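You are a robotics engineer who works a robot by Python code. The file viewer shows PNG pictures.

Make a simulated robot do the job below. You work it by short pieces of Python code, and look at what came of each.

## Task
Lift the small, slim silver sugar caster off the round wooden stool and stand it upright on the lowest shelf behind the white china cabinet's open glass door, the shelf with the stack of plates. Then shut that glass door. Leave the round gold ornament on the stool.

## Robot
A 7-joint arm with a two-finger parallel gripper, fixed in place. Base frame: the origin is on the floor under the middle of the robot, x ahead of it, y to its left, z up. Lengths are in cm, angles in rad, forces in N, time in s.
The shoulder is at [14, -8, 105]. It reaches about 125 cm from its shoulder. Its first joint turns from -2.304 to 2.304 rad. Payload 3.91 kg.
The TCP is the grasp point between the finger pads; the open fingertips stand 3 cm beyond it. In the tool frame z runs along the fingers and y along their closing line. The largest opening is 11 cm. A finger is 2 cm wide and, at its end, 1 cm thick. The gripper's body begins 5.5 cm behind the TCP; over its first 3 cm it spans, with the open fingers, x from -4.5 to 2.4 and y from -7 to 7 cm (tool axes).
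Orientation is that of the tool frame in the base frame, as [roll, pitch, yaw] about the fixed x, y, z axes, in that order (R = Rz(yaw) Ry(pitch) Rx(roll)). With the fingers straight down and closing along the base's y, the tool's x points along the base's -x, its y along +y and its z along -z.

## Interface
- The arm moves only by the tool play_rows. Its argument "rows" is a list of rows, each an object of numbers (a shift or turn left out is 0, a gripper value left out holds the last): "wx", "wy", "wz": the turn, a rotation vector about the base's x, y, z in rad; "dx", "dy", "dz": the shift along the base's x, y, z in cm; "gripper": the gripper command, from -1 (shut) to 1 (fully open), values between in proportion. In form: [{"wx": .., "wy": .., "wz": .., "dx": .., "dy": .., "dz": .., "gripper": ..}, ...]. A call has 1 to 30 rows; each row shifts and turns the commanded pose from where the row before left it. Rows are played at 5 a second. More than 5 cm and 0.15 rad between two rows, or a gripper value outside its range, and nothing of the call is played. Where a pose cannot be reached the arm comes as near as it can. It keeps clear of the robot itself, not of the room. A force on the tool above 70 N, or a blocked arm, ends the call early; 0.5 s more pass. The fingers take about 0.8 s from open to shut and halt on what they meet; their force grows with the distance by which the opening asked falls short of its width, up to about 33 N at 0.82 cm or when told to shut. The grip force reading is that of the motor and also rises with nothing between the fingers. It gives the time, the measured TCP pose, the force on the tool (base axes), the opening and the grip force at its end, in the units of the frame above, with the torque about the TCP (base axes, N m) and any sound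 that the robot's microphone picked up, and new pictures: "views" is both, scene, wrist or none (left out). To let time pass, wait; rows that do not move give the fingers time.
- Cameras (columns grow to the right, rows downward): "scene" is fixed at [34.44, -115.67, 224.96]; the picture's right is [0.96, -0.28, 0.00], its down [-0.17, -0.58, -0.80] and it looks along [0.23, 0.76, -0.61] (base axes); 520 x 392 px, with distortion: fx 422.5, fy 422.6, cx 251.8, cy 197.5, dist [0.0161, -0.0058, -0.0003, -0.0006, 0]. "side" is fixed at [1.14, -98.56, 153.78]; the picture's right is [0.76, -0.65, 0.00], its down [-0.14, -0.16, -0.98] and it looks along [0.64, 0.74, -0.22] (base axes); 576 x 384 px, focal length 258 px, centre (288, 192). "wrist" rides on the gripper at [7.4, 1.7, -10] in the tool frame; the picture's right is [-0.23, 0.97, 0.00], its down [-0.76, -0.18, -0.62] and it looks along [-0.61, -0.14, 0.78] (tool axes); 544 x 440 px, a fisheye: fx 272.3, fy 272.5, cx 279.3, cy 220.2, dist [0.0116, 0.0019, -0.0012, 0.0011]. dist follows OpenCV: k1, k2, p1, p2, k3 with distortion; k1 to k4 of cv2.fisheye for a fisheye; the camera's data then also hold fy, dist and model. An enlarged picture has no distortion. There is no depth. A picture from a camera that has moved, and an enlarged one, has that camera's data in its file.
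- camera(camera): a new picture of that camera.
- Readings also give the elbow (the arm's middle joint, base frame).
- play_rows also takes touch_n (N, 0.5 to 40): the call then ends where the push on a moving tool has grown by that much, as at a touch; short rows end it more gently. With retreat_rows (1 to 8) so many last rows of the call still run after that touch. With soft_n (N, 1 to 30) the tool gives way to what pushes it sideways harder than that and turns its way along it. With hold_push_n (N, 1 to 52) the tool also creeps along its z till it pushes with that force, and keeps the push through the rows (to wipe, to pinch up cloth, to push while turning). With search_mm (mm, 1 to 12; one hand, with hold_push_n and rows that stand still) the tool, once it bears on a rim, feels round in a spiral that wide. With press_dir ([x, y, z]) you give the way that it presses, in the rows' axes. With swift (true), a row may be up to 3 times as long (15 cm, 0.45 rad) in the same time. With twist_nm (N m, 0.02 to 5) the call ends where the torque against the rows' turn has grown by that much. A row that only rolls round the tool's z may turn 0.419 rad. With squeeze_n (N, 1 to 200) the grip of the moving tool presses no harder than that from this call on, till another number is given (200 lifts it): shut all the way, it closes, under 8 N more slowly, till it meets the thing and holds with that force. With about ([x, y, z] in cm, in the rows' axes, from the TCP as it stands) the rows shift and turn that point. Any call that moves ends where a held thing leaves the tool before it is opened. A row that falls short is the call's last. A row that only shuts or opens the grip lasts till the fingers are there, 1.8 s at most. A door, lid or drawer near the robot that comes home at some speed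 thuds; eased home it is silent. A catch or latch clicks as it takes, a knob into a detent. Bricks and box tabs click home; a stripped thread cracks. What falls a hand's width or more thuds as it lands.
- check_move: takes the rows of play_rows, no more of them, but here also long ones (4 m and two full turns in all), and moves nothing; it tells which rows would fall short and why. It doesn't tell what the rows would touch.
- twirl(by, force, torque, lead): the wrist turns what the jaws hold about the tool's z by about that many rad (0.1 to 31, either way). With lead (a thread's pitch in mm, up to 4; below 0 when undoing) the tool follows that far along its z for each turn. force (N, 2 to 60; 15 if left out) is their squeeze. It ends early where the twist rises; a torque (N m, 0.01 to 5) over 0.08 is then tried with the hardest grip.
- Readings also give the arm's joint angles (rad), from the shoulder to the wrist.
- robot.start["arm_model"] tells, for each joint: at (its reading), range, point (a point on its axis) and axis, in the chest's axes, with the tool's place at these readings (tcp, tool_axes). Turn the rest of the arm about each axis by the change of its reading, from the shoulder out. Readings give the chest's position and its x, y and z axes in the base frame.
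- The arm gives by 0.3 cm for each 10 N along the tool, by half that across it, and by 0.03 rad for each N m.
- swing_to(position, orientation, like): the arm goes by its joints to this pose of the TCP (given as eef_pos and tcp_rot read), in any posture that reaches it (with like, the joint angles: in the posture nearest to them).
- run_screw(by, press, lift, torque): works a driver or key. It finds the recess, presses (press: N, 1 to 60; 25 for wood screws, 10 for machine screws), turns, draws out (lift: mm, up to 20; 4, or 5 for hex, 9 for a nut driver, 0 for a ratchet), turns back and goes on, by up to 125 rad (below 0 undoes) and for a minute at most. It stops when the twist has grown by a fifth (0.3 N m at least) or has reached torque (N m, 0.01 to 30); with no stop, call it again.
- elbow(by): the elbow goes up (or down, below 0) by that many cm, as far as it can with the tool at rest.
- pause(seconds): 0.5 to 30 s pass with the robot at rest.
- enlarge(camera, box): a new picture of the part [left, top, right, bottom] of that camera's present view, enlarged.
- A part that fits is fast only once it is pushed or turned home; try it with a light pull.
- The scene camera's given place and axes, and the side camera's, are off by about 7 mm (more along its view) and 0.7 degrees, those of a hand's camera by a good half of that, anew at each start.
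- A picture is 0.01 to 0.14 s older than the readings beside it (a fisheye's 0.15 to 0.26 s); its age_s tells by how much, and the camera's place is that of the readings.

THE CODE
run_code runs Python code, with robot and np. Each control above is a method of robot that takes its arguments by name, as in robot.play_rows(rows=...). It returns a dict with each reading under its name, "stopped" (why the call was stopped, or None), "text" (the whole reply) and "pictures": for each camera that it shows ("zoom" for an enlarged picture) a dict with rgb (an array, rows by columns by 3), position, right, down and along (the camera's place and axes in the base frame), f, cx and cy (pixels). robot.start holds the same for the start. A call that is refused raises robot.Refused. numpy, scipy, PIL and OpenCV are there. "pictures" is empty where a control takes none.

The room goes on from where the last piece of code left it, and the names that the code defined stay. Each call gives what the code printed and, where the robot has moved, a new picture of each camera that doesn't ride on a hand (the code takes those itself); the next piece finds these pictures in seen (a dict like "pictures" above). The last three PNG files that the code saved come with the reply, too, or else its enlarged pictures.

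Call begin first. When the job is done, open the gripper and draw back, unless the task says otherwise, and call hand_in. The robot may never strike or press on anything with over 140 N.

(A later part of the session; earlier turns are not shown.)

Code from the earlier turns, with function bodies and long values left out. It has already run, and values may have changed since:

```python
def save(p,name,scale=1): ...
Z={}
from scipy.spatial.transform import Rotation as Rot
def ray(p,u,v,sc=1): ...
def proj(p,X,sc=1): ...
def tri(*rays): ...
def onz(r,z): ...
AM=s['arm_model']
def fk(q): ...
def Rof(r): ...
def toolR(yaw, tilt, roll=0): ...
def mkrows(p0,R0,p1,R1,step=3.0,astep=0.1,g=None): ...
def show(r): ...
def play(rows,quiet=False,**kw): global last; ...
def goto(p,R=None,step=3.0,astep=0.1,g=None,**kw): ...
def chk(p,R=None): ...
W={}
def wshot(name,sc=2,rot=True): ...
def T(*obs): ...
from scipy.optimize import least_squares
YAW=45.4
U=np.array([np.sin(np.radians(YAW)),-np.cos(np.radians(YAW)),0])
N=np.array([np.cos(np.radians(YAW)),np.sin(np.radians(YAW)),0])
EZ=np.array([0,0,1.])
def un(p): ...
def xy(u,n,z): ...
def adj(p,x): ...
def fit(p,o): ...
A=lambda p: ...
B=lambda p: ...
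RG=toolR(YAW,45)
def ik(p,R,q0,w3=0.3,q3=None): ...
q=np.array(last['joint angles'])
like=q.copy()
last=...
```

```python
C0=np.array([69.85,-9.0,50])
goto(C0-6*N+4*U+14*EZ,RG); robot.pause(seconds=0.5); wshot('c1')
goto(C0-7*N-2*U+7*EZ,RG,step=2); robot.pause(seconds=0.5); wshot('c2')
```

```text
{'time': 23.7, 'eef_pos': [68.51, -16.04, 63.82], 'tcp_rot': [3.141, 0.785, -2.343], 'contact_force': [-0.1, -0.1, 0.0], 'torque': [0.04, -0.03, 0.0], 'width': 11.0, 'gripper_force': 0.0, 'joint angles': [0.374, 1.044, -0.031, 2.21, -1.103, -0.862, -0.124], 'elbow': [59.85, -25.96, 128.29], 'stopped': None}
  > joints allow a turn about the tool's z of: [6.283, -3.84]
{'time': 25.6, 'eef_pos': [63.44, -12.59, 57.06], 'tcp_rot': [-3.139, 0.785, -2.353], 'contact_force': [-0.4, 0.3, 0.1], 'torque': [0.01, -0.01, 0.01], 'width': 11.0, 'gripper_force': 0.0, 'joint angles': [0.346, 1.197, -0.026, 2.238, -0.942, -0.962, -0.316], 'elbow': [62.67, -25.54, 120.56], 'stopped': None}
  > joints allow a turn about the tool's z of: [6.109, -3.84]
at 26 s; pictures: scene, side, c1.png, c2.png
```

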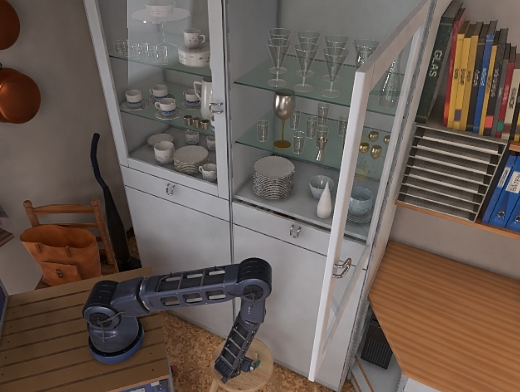

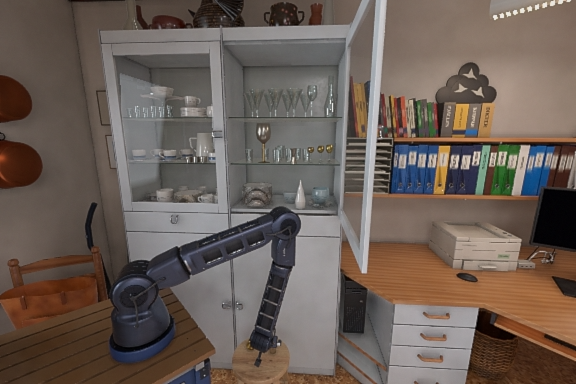

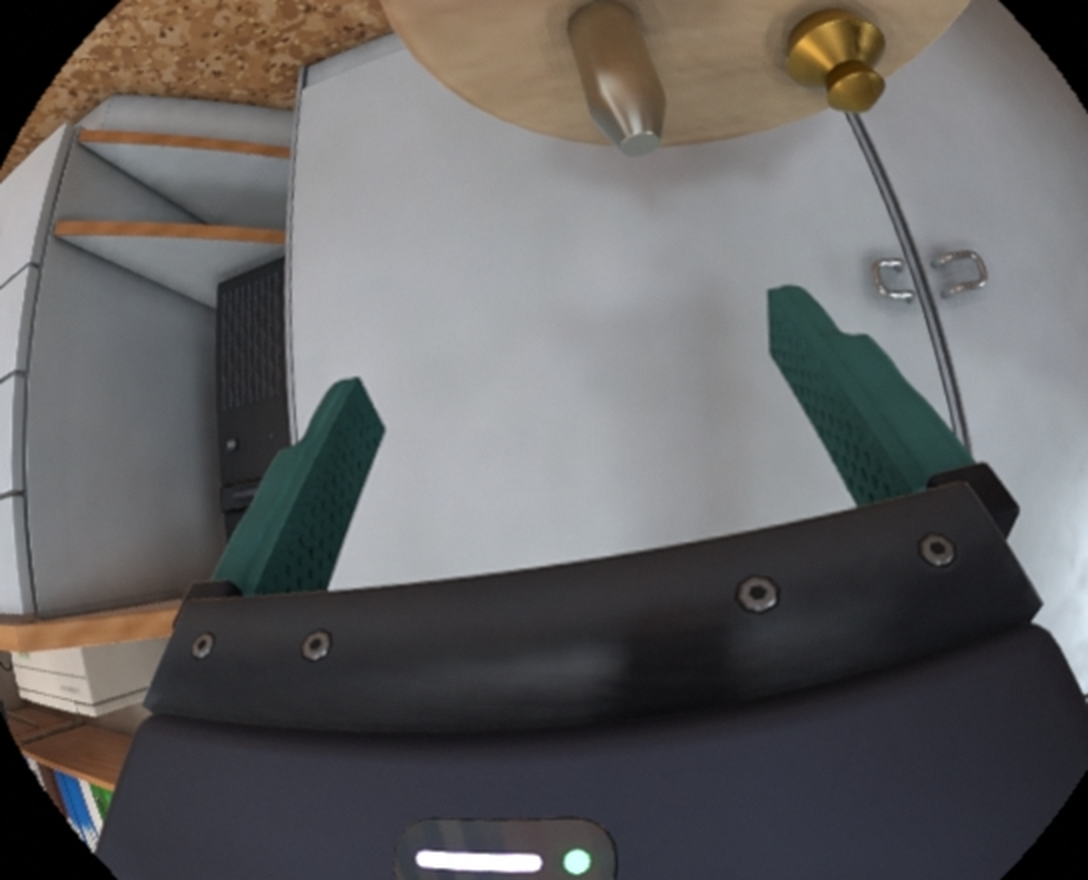

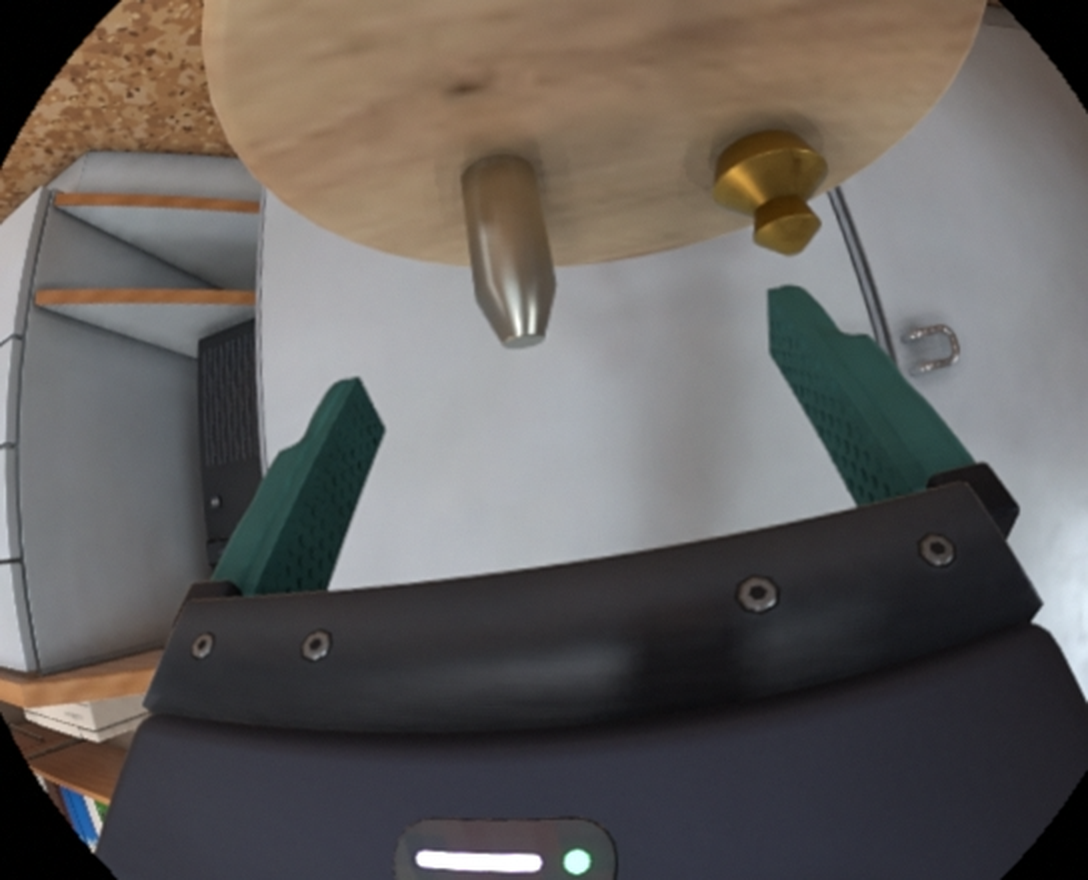

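```python
p=W['c2'];Rn=Rof(last);t=np.array(last['eef_pos'])
for X,uv in [((1,-5.5,3),(358,378)),((-1,-5.5,3),(385,429)),((1,5.5,3),(768,291)),((-1,5.5,3),(770,353))]:
    print(proj(p,t+Rn@np.array(X),2),uv)
ct,e=T(('c1',639,144),('c2',523,341));print(ct,e,un(ct))
X=tri(ray(W['c1'],639,144,2),ray(W['c2'],523,341,2),ray(Z['w0'],427,28,1.5),ray(A(Z['stool_scene']),321,182));print(X,un(X[0]))
# base: nearest point of the base rim
X=T(('c1',601,1),('c2',498,154));print(X,un(X[0]))
for uv in [(461,182),(538,172),(476,296),(556,286),(498,154)]:
    o,d=ray(W['c2'],*uv,2); k=((ct-o)@N)/(d@N); print(uv,un(o+k*d))
print('gold',un(T(('c1',856,90),('c2',787,232))[0]))
```

```text
[366.85 368.6 ] (358, 378)
[392.96 422.24] (385, 429)
[751.26 288.17] (768, 291)
[754.39 351.78] (770, 353)
[69.51 -9.09 52.68] [0.05 0.05] [55.87 42.34 52.68]
(array([69.76, -8.92, 52.48]), array([0.08, 0.14, 0.1 , 0.22])) [55.93 42.63 52.48]
(array([68.6 , -9.63, 44.71]), array([0.12, 0.12])) [55.61 41.31 44.71]
(461, 182) [57.46 42.34 44.97]
(538, 172) [54.15 42.34 45.49]
(476, 296) [57.4  42.34 50.48]
(556, 286) [54.26 42.34 50.83]
(498, 154) [55.7  42.34 44.01]
gold [44.34 44.31 49.31]
at 26 s; pictures: none, as the robot has not moved
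```

```python
G=xy(55.87,42.55,49.1)
goto(G-6*RG[:,2],RG,step=1.5,g=0.3,quiet=True); robot.pause(seconds=0.5)
goto(G,RG,step=1.0,touch_n=4); last=robot.pause(seconds=0.5); print(un(np.array(last['eef_pos'])))
wshot('c3')
save(robot.enlarge(camera='side',box=[220,320,310,384])['pictures']['zoom'],'b.png',1.5)
```

```text
{'time': 30.7, 'eef_pos': [69.79, -9.12, 48.97], 'tcp_rot': [3.134, 0.787, -2.358], 'contact_force': [0.3, -0.1, -0.2], 'torque': [-0.01, 0.0, -0.01], 'width': 7.19, 'gripper_force': 0.0, 'joint angles': [0.283, 1.34, 0.026, 2.028, -0.89, -0.901, -0.264], 'elbow': [65.64, -22.85, 112.74], 'stopped': None}
  > joints allow a turn about the tool's z of: [5.934, -3.84]
[56.11 42.51 48.97]
at 31 s; pictures: scene, side, c3.png, b.png
```

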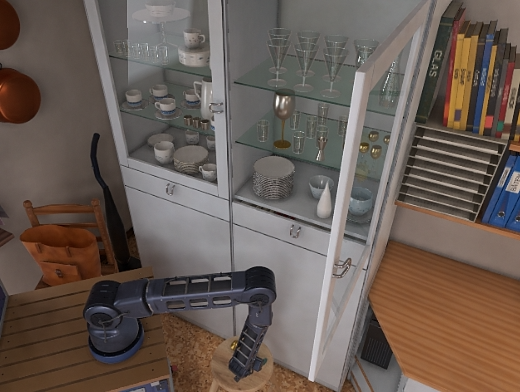

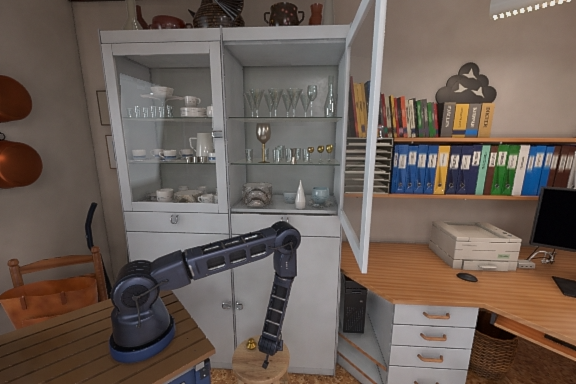

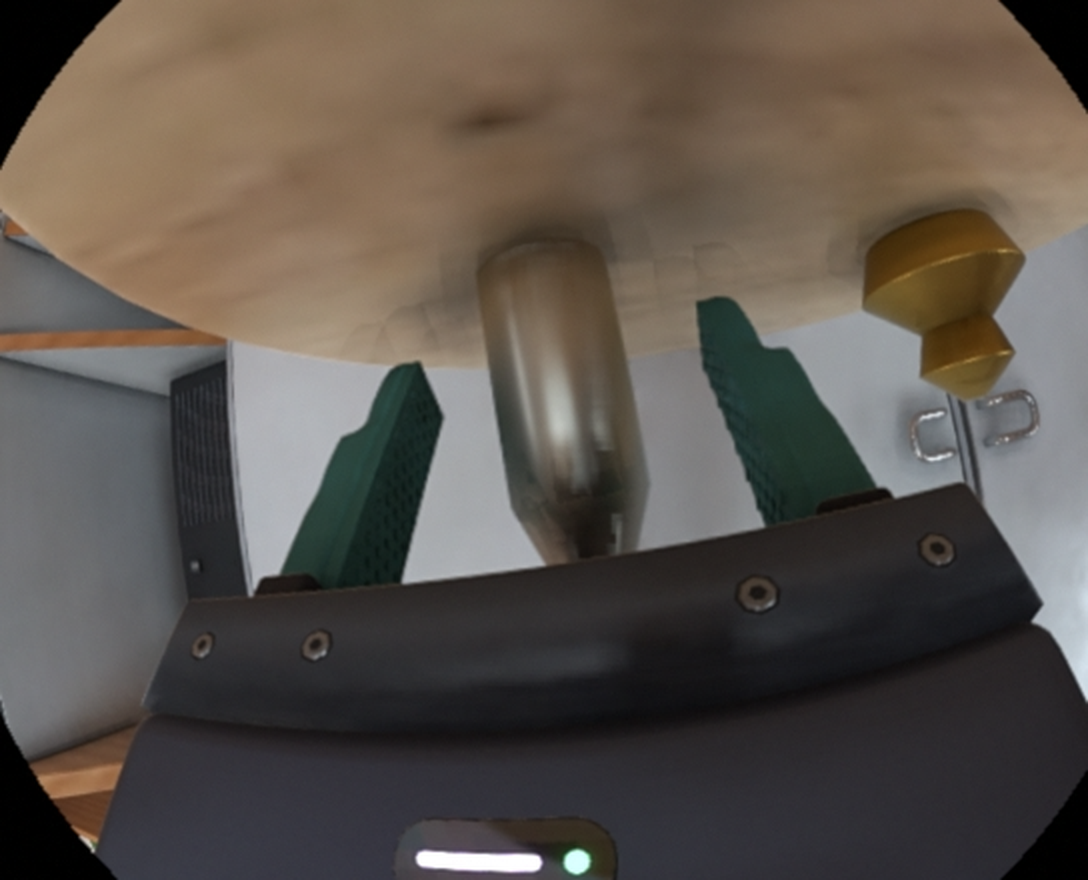

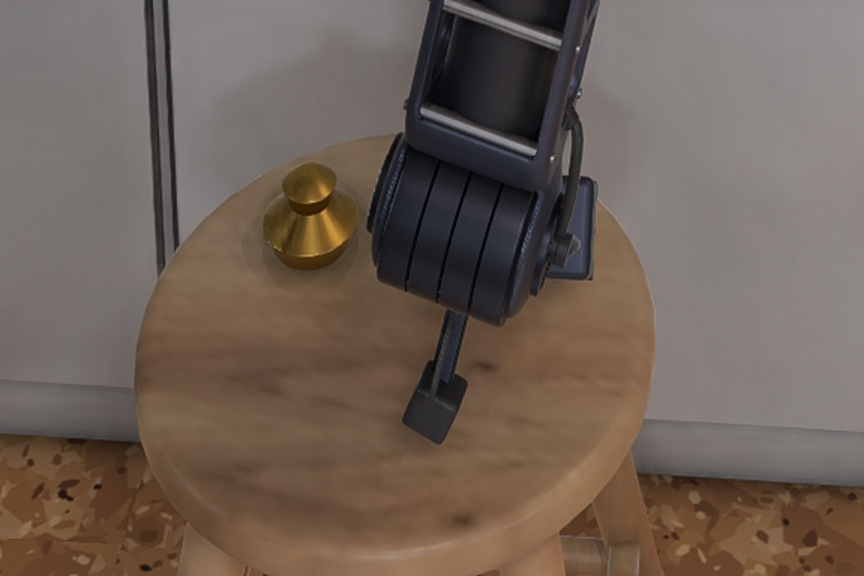

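```python
X=T(('c1',601,1),('c2',498,154),('c3',540,237));print(X,un(X[0]))
X=T(('c2',476,296),('c3',513,505));print(X,un(X[0]))
X=T(('c2',556,286),('c3',650,487));print(X,un(X[0]))
print(un(np.array(last['eef_pos'])))
goto(np.array(last['eef_pos'])-0.1*U,Rof(last),quiet=True)
play([{'gripper':-0.25}],quiet=True)
play([{'gripper':-1},{},{},{}],squeeze_n=20)
last=robot.pause(seconds=0.6);show(last)
wshot('c4')
```

```text
(array([68.45, -9.72, 44.93]), array([0.18, 0.08, 0.11])) [55.57 41.14 44.93]
(array([ 70.09, -10.4 ,  50.72]), array([0.05, 0.05])) [57.21 41.81 50.72]
(array([68.29, -7.96, 50.84]), array([0.04, 0.04])) [54.21 42.28 50.84]
[56.11 42.51 48.97]
{'time': 33.6, 'eef_pos': [69.68, -9.0, 48.99], 'tcp_rot': [-3.138, 0.788, -2.35], 'contact_force': [0.1, 1.5, 3.0], 'torque': [0.05, 0.03, 0.04], 'width': 3.13, 'gripper_force': 18.9, 'joint angles': [0.281, 1.34, 0.024, 2.032, -0.88, -0.906, -0.274], 'elbow': [65.6, -22.37, 113.05], 'stopped': None}
  > mean force: [-0.02, 0.48, 1.06]
  > joints allow a turn about the tool's z of: [5.934, -3.84]
{'time': 34.2, 'eef_pos': [69.68, -9.0, 48.99], 'tcp_rot': [-3.138, 0.788, -2.35], 'contact_force': [0.2, 0.6, 2.8], 'torque': [0.03, 0.0, 0.01], 'width': 3.13, 'gripper_force': 19.5, 'joint angles': [0.281, 1.34, 0.024, 2.032, -0.88, -0.906, -0.274], 'elbow': [65.6, -22.37, 113.05], 'stopped': None}
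  > mean force: [0.13, 0.37, 2.35]
at 34 s; pictures: scene, side, c4.png
```

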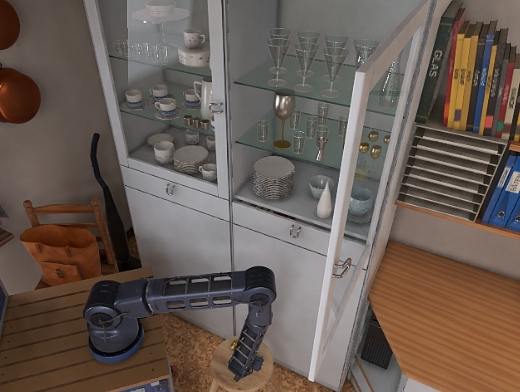

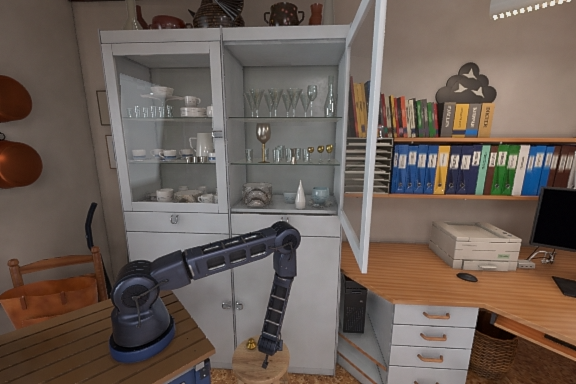

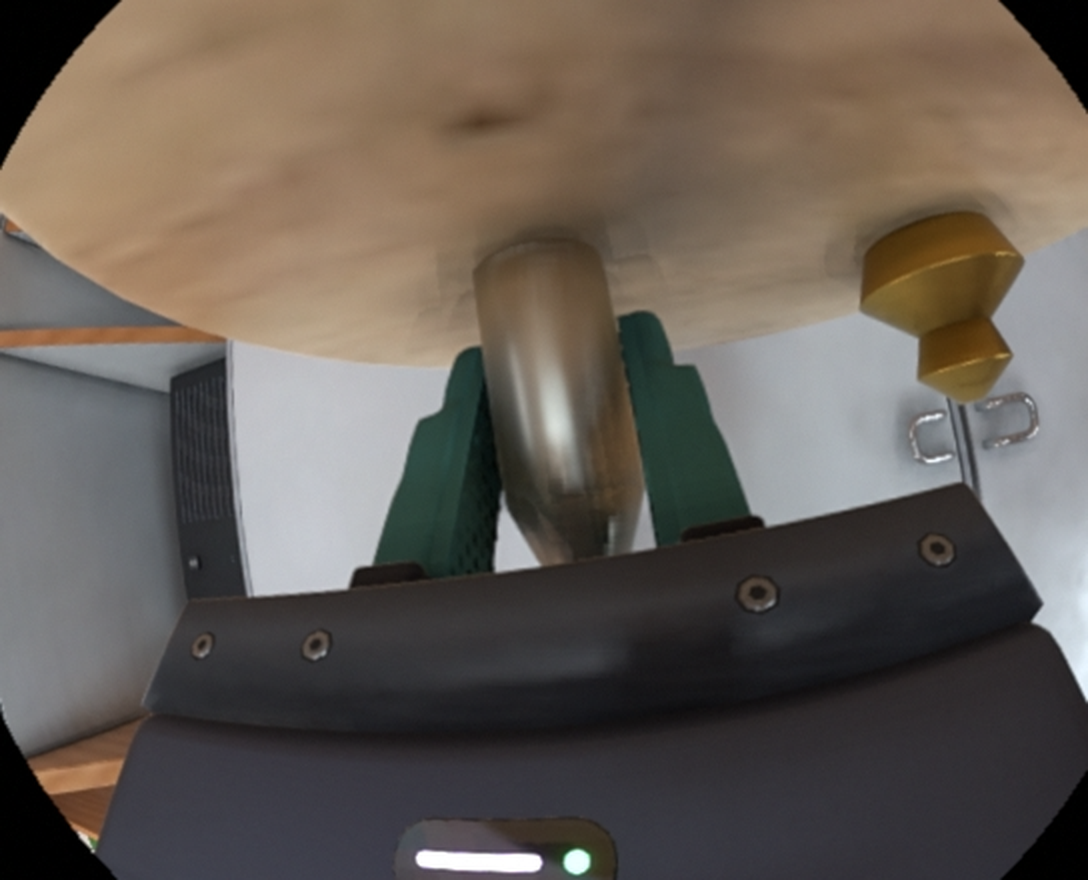

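```python
RGR=Rof(last); GP=np.array(last['eef_pos'])
goto(GP+3*EZ,RGR,step=0.75,quiet=True)
goto(GP+14*EZ,RGR,step=2,quiet=True)
last=robot.pause(seconds=1);show(last)
wshot('c5')
chk(xy(58,50,120),RGR)
```

```text
{'time': 38.2, 'eef_pos': [69.8, -8.94, 63.11], 'tcp_rot': [-3.138, 0.787, -2.351], 'contact_force': [-0.1, 0.3, -0.9], 'torque': [0.01, 0.0, 0.04], 'width': 3.13, 'gripper_force': 19.1, 'joint angles': [0.297, 1.063, 0.044, 2.224, -0.927, -0.843, -0.199], 'elbow': [61.24, -22.34, 127.3], 'stopped': None}
  > mean force: [-0.14, 0.3, -0.73]
every row is in reach
at 38 s; pictures: scene, side, c5.png
```

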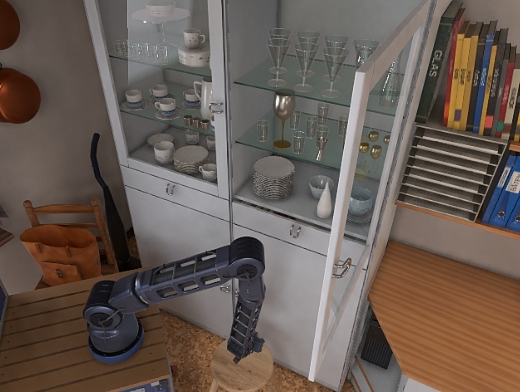

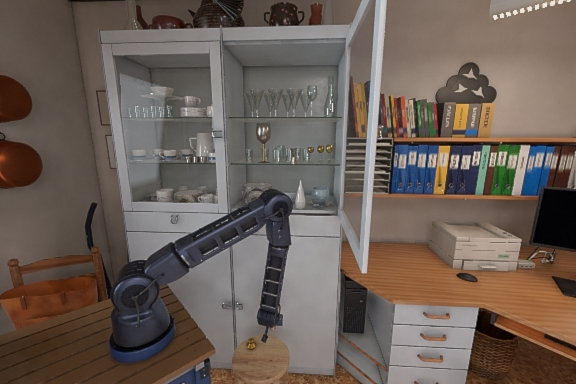

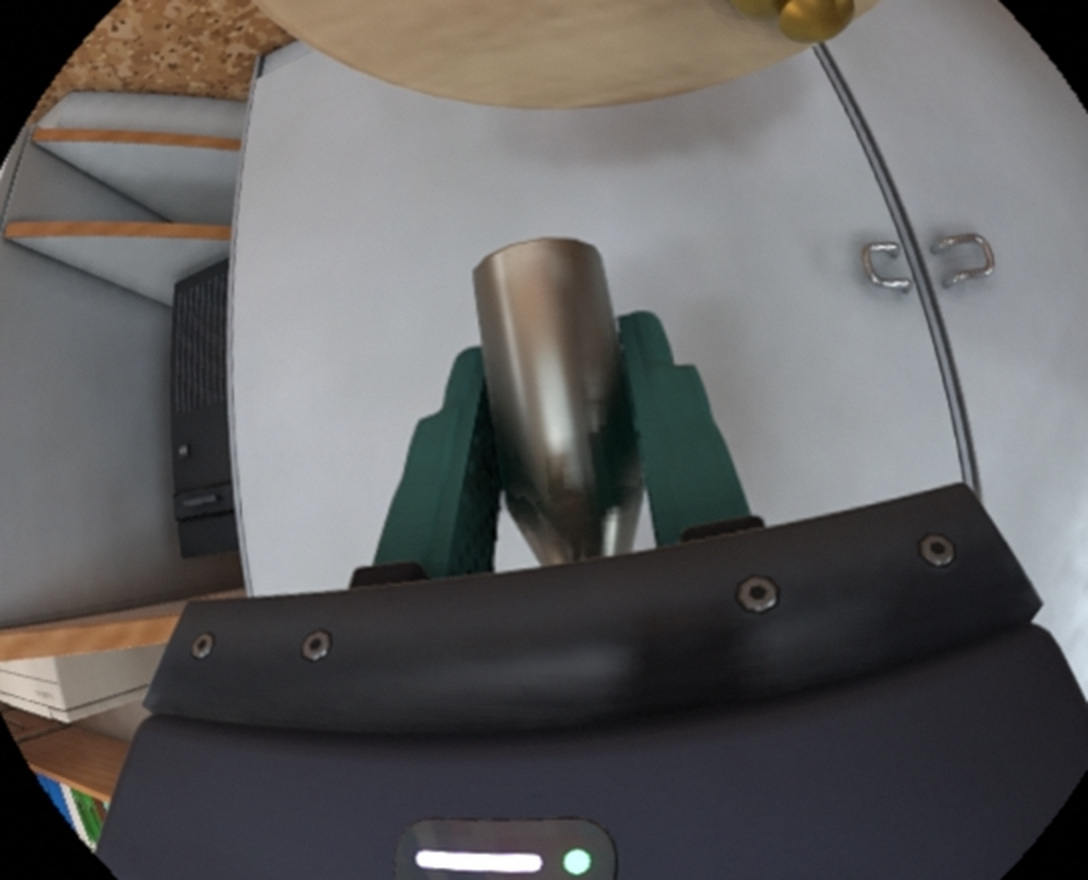

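```python
goto(xy(58,48,120),RGR,step=2.5)
goto(xy(58,66,119.5),RGR,step=2)
last=robot.pause(seconds=0.6)
wshot('p1')
print([un(v) for v in fk(last['joint angles'])[0]])
Z['p1']=robot.enlarge(camera='scene',box=[220,130,400,265])['pictures']['zoom'];save(Z['p1'],'a.png',2)
```

```text
{'time': 43.3, 'eef_pos': [75.16, -6.68, 119.89], 'tcp_rot': [3.139, 0.792, -2.353], 'contact_force': [-0.3, 0.6, -0.2], 'torque': [0.03, -0.04, -0.02], 'width': 3.13, 'gripper_force': 19.0, 'joint angles': [0.319, 0.056, 0.133, 2.117, -2.11, -0.756, 1.454], 'elbow': [21.31, -9.81, 158.55], 'stopped': None}
  > joints allow a turn about the tool's z of: [1.396, -4.363]
{'time': 46.2, 'eef_pos': [87.44, 6.22, 119.52], 'tcp_rot': [-3.139, 0.781, -2.351], 'contact_force': [-0.1, 0.1, 0.1], 'torque': [0.01, 0.01, 0.01], 'width': 3.13, 'gripper_force': 19.1, 'joint angles': [0.11, 0.257, 0.19, 1.866, -2.243, -0.579, 1.751], 'elbow': [31.77, -9.32, 156.07], 'stopped': None}
  > joints allow a turn about the tool's z of: [1.222, -5.236]
[array([15.54,  4.24, 88.02]), array([ 15.54,   4.24, 105.02]), array([ 18.77,   6.8 , 120.71]), array([ 29.12,  16.04, 156.21]), array([ 39.47,  28.19, 151.7 ]), array([ 57.91,  50.56, 134.04]), array([ 57.95,  55.53, 129.1 ])]
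at 47 s; pictures: scene, side, p1.png, a.png
```

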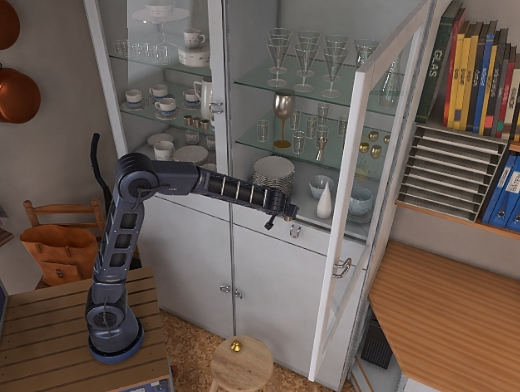

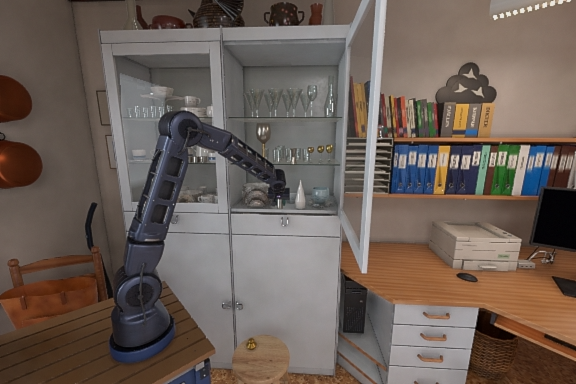

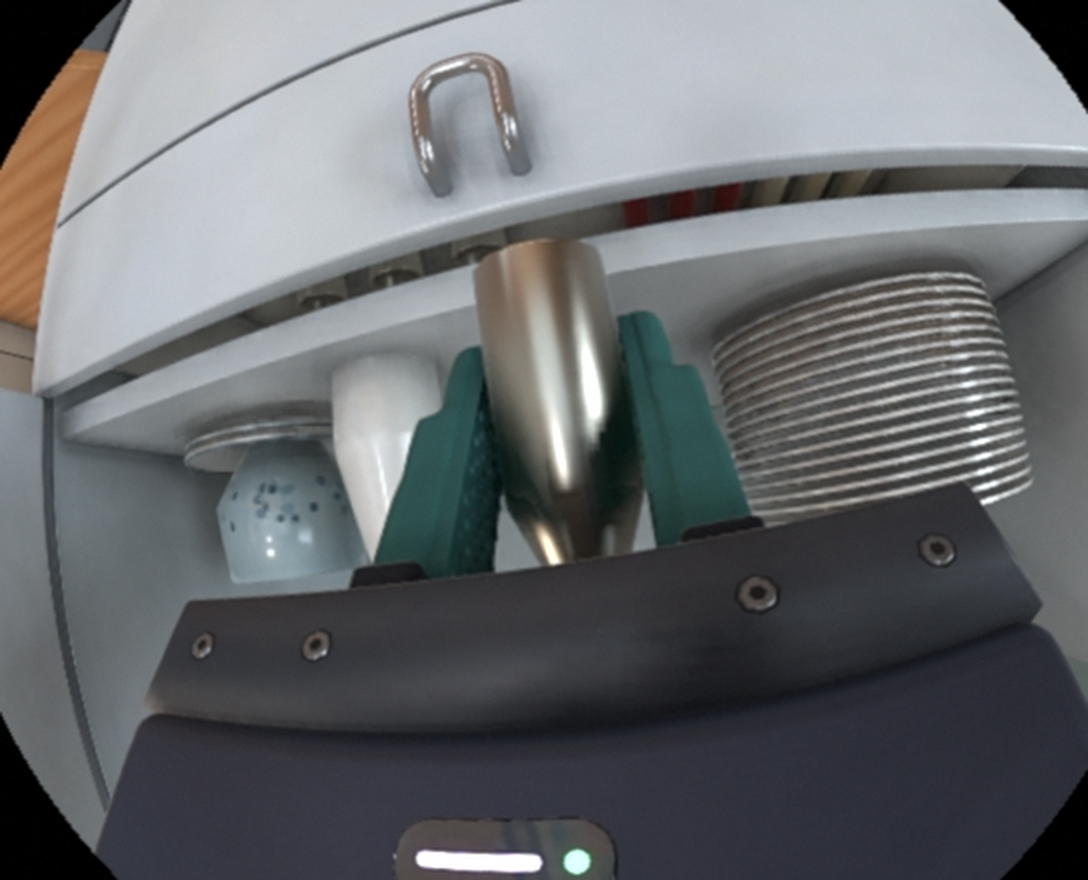

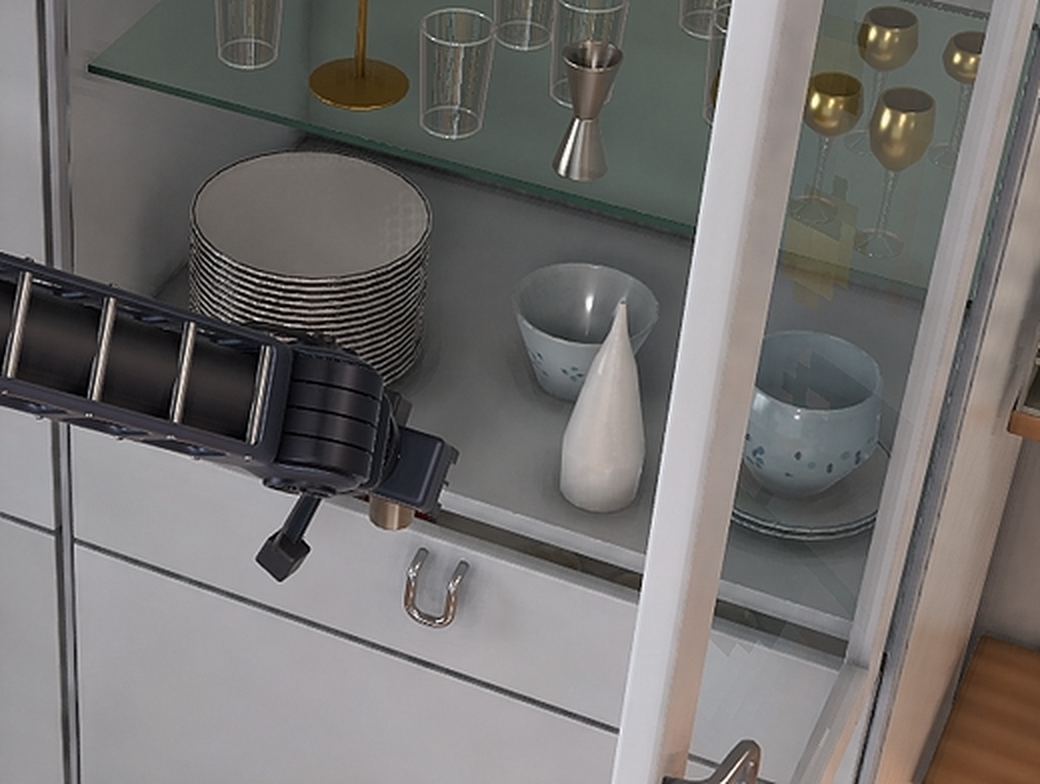

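```python
goto(xy(58.0,79.3,119.0),RGR,step=1.0,touch_n=4)
last=robot.pause(seconds=0.8);show(last);print(un(np.array(last['eef_pos'])))
wshot('p2')
save(robot.enlarge(camera='scene',box=[240,150,360,240])['pictures']['zoom'],'a.png',2)
save(robot.enlarge(camera='side',box=[235,155,331,219])['pictures']['zoom'],'b.png',1.6)
```

```text
{'time': 52.5, 'eef_pos': [97.1, 15.76, 118.85], 'tcp_rot': [-3.136, 0.789, -2.347], 'contact_force': [-0.6, -0.1, -0.4], 'torque': [0.02, -0.01, 0.0], 'width': 3.13, 'gripper_force': 19.0, 'joint angles': [-0.065, 0.436, 0.147, 1.609, -2.386, -0.538, 1.977], 'elbow': [40.45, -5.6, 151.92], 'stopped': None}
  > joints allow a turn about the tool's z of: [1.222, -5.236]
{'time': 53.3, 'eef_pos': [97.09, 15.75, 118.87], 'tcp_rot': [-3.136, 0.79, -2.347], 'contact_force': [0.4, -0.5, -0.9], 'torque': [0.0, 0.0, 0.01], 'width': 3.13, 'gripper_force': 18.9, 'joint angles': [-0.065, 0.436, 0.147, 1.609, -2.386, -0.538, 1.976], 'elbow': [40.45, -5.6, 151.92], 'stopped': None}
  > mean force: [0.03, -0.1, -0.71]
[ 58.07  79.39 118.87]
at 53 s; pictures: scene, side, p2.png, a.png, b.png
```

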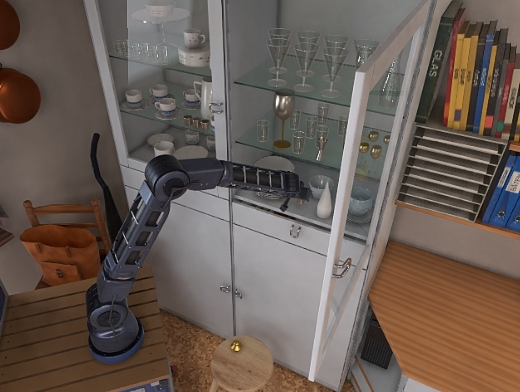

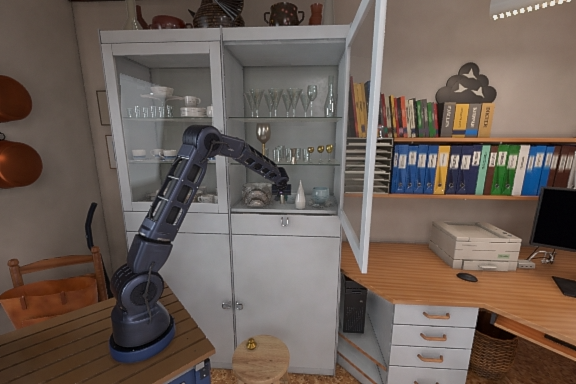

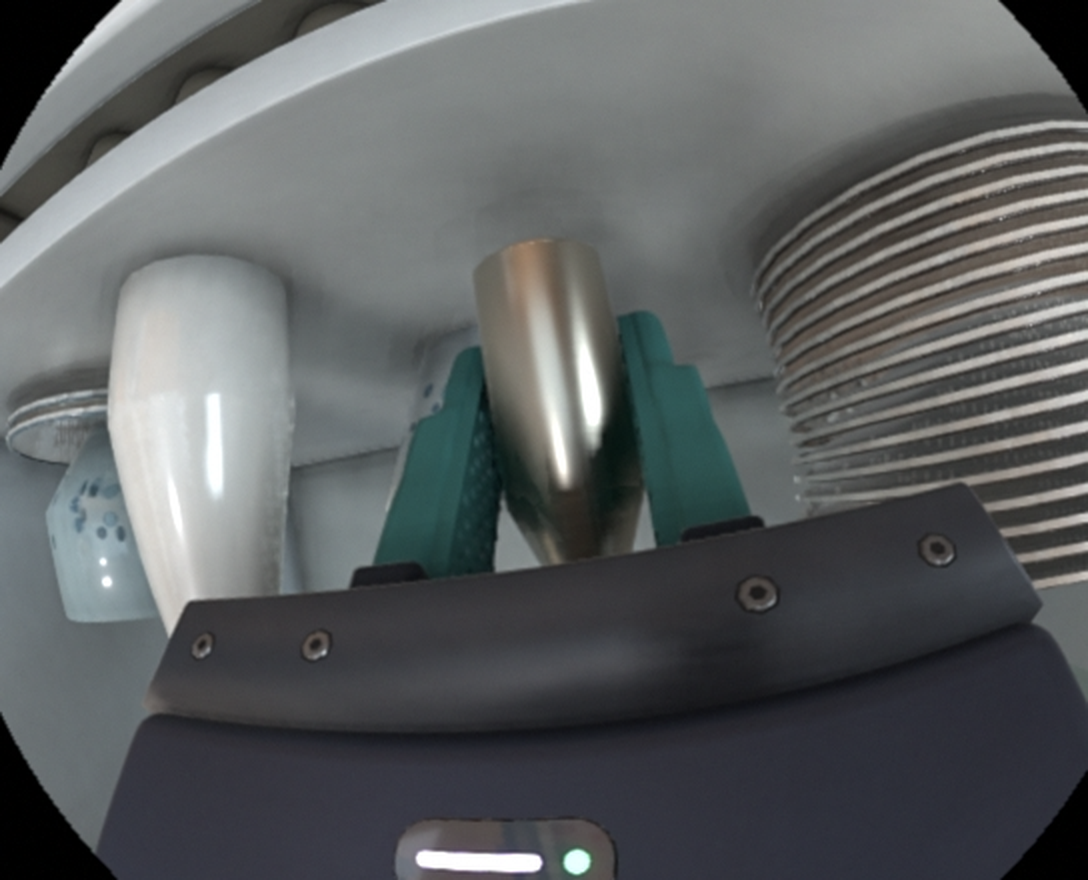

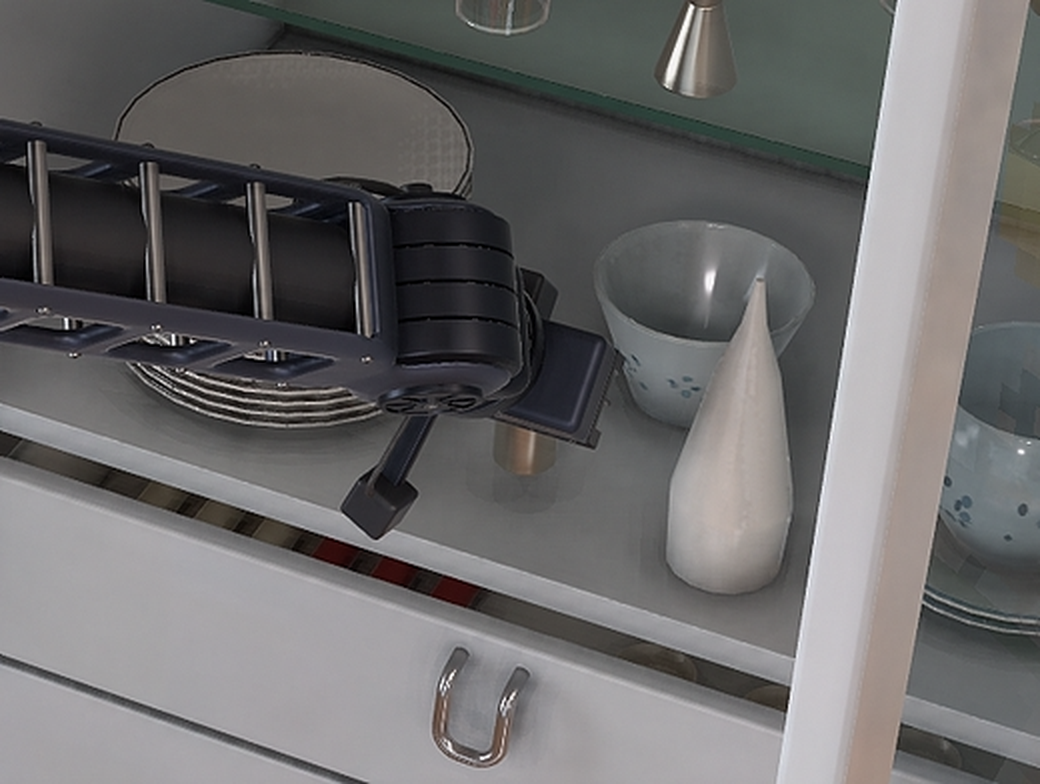

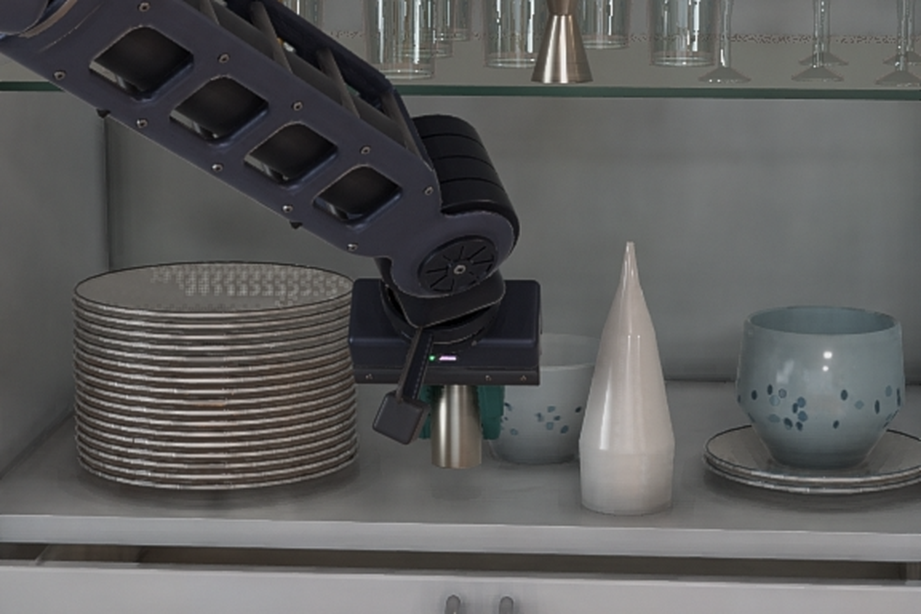

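```python
play([{'dz':-0.4}]*3+[{'dz':-0.12}]*14,touch_n=2.0)
last=robot.pause(seconds=1.0);show(last);print(un(np.array(last['eef_pos'])))
wshot('p3')
save(robot.enlarge(camera='side',box=[235,155,331,219])['pictures']['zoom'],'b.png',1.6)
```

```text
{'time': 56.9, 'eef_pos': [97.06, 15.72, 116.49], 'tcp_rot': [-3.136, 0.79, -2.347], 'contact_force': [-0.2, 0.6, 0.1], 'torque': [0.01, 0.01, 0.0], 'width': 3.13, 'gripper_force': 19.2, 'joint angles': [-0.035, 0.456, 0.188, 1.634, -2.37, -0.497, 1.941], 'elbow': [41.54, -6.32, 151.74], 'stopped': "stopped in row 16: the force on the tool changed by as much as was asked; the commanded pose now lies on the row's line, as far along as the tool got"}
  > joints allow a turn about the tool's z of: [1.222, -5.236]
  > stopped in row 16: the force on the tool changed by as much as was asked; the commanded pose now lies on the row's line, as far along as the tool got
{'time': 57.9, 'eef_pos': [97.06, 15.72, 116.49], 'tcp_rot': [-3.136, 0.79, -2.347], 'contact_force': [-0.5, 1.5, -0.3], 'torque': [-0.02, 0.0, -0.03], 'width': 3.13, 'gripper_force': 19.0, 'joint angles': [-0.035, 0.456, 0.19, 1.634, -2.368, -0.497, 1.941], 'elbow': [41.54, -6.32, 151.74], 'stopped': None}
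  > mean force: [-0.23, 0.0, -0.3]
[ 58.07  79.34 116.49]
at 58 s; pictures: scene, side, p3.png, b.png
```

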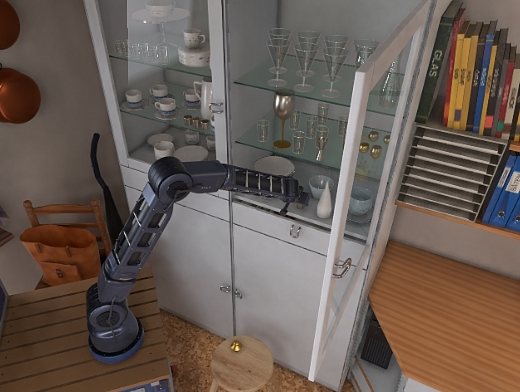

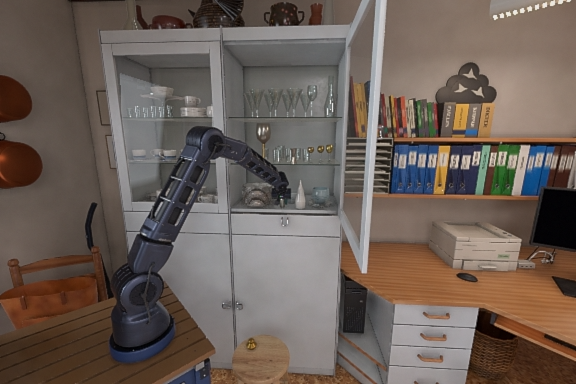

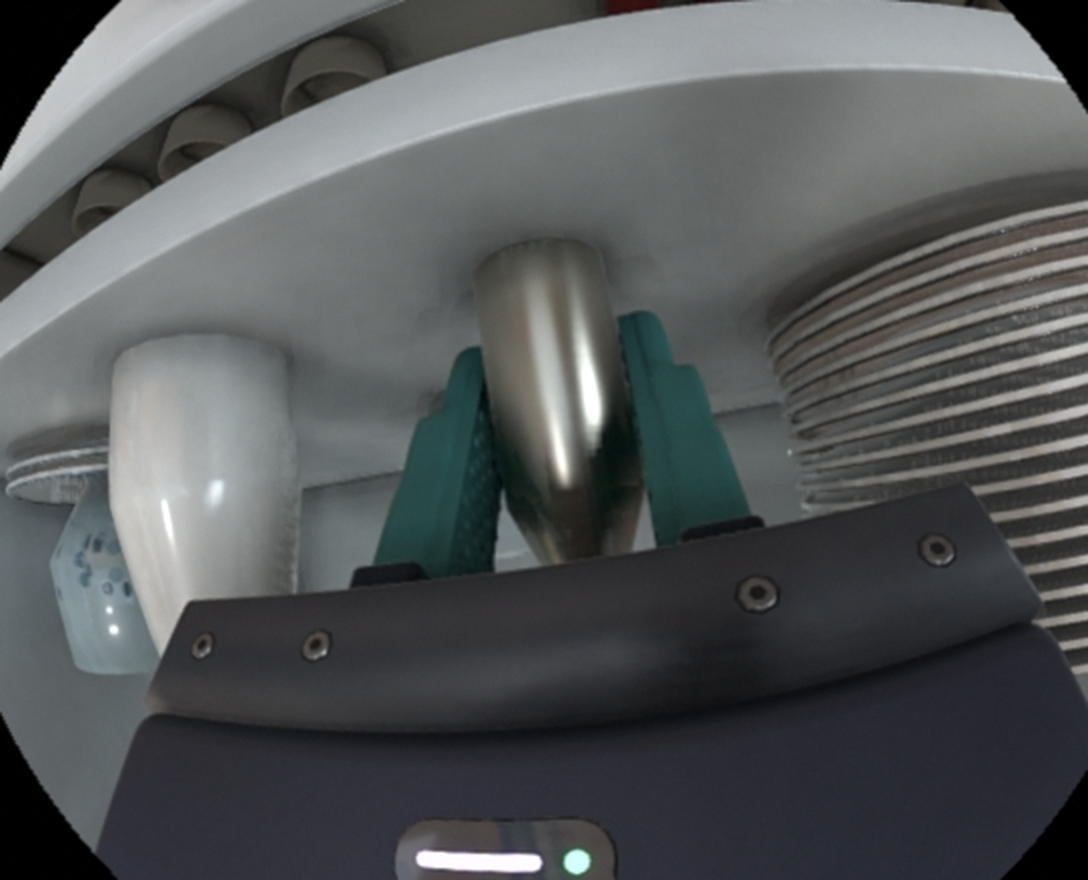

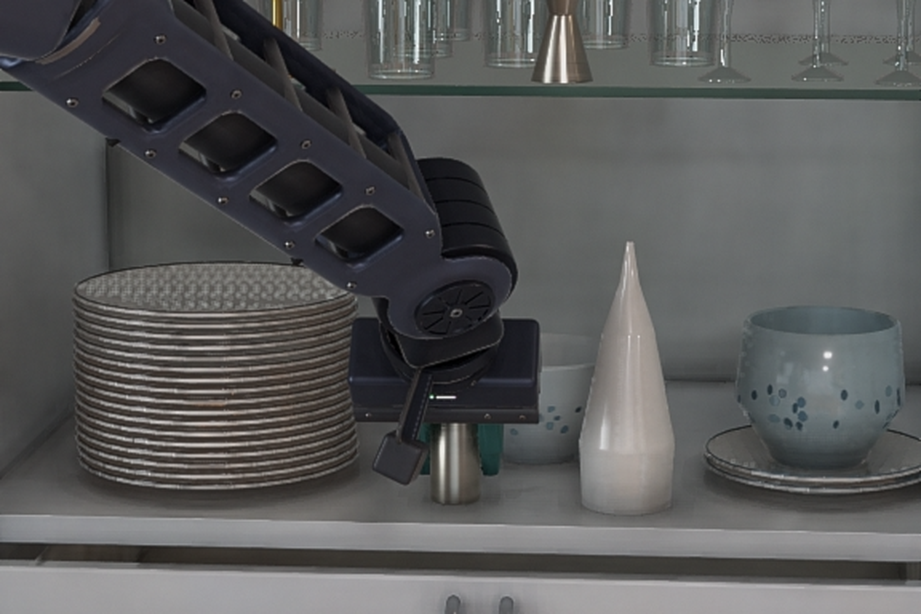

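```python
play([{'dz':-0.04},{}],quiet=True)
last=robot.pause(seconds=1.0);show(last)
```

```text
{'time': 59.4, 'eef_pos': [97.07, 15.72, 116.49], 'tcp_rot': [-3.136, 0.79, -2.347], 'contact_force': [0.7, 0.1, 1.0], 'torque': [0.03, 0.02, 0.02], 'width': 3.13, 'gripper_force': 18.4, 'joint angles': [-0.035, 0.456, 0.19, 1.634, -2.368, -0.497, 1.941], 'elbow': [41.54, -6.32, 151.74], 'stopped': None}
  > mean force: [-0.35, -0.11, -0.04]
at 59 s; pictures: scene, side
```

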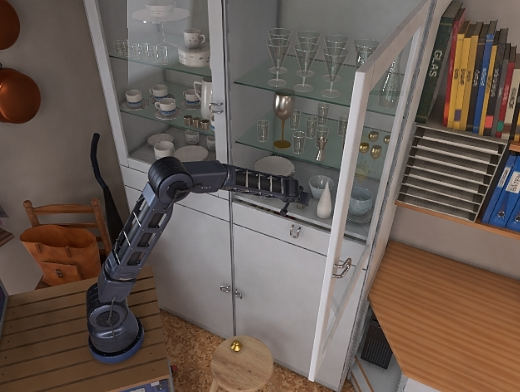

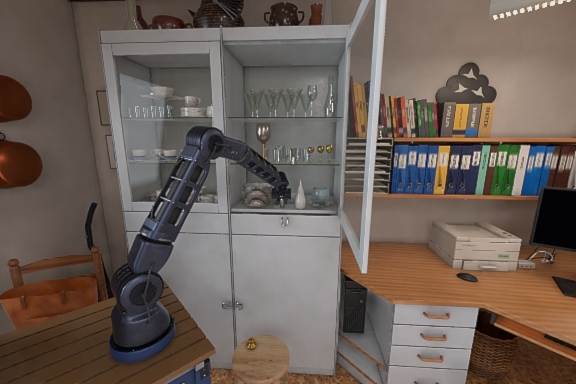

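```python
play([{'gripper':-0.42},{'gripper':-0.33},{'gripper':-0.2},{'gripper':0.0},{'gripper':0.1},{}])
last=robot.pause(seconds=0.6)
wshot('p4')
```

```text
{'time': 61.8, 'eef_pos': [97.11, 15.72, 116.48], 'tcp_rot': [-3.141, 0.792, -2.351], 'contact_force': [0.0, 0.6, -0.7], 'torque': [0.01, 0.02, 0.0], 'width': 6.04, 'gripper_force': 0.2, 'joint angles': [-0.033, 0.457, 0.19, 1.634, -2.365, -0.499, 1.939], 'elbow': [41.81, -6.38, 151.53], 'stopped': None}
  > mean force: [0.02, -0.08, 0.11]
  > joints allow a turn about the tool's z of: [1.222, -5.236]
at 62 s; pictures: scene, side, p4.png
```

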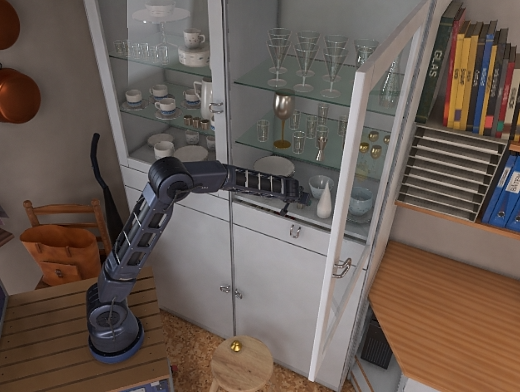

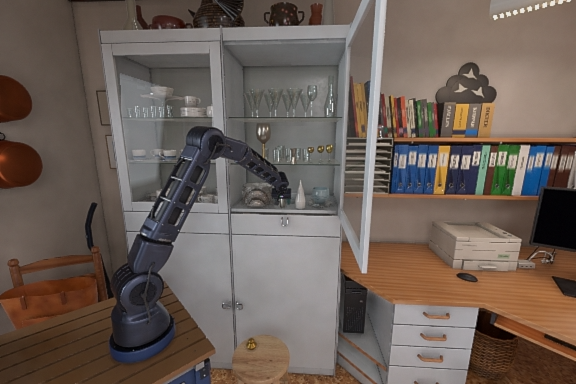

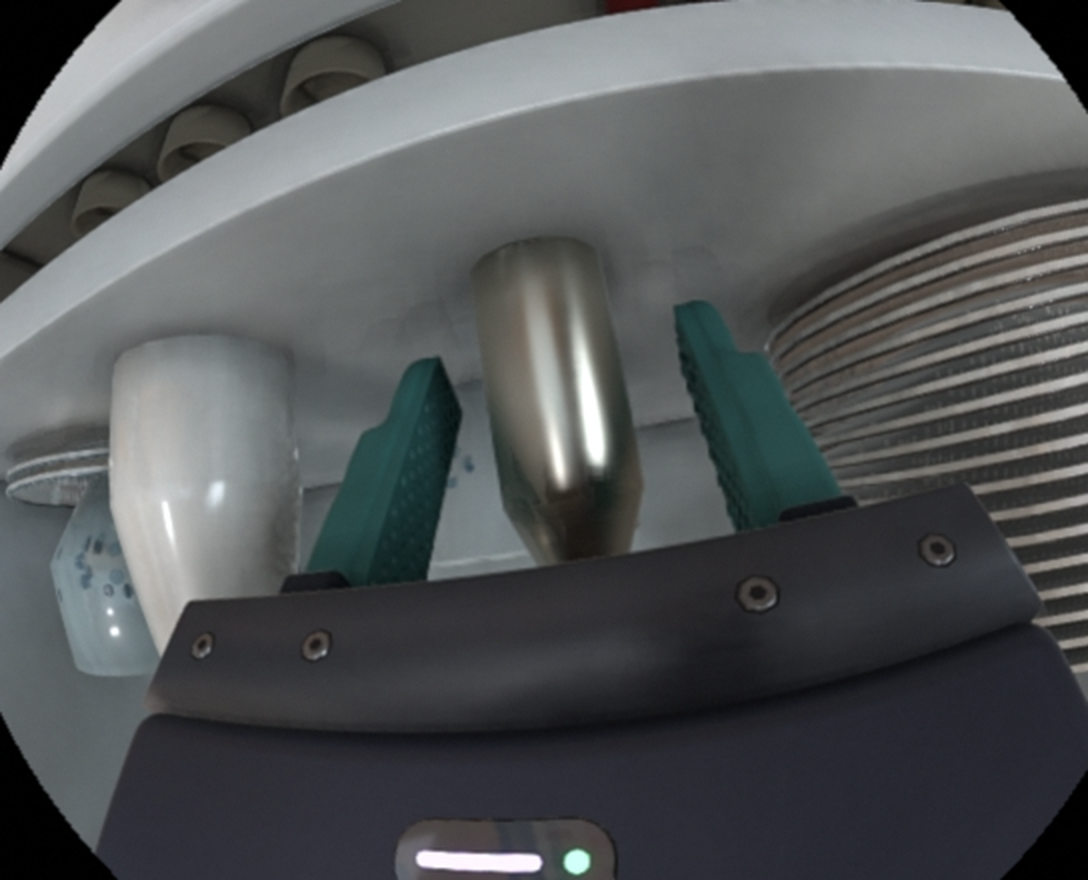

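```python
goto(xy(58.1,72,119.5),RGR,step=1.0,quiet=True)
goto(xy(58,48,124),RGR,step=2.5)
last=robot.pause(seconds=0.6)
wshot('p5')
save(robot.enlarge(camera='scene',box=[240,150,360,240])['pictures']['zoom'],'a.png',2)
Z['dh']=robot.enlarge(camera='side',box=[320,90,410,280])['pictures']['zoom'];save(Z['dh'],'b.png',2)
```

```text
{'time': 67.0, 'eef_pos': [75.09, -6.46, 124.1], 'tcp_rot': [-3.13, 0.786, -2.346], 'contact_force': [-0.1, -0.4, -0.2], 'torque': [0.03, -0.02, 0.01], 'width': 6.04, 'gripper_force': 0.0, 'joint angles': [0.255, 0.014, 0.068, 2.068, -2.187, -0.801, 1.56], 'elbow': [19.33, -9.18, 159.29], 'stopped': None}
  > joints allow a turn about the tool's z of: [1.396, -4.538]
at 68 s; pictures: scene, side, p5.png, a.png, b.png
```

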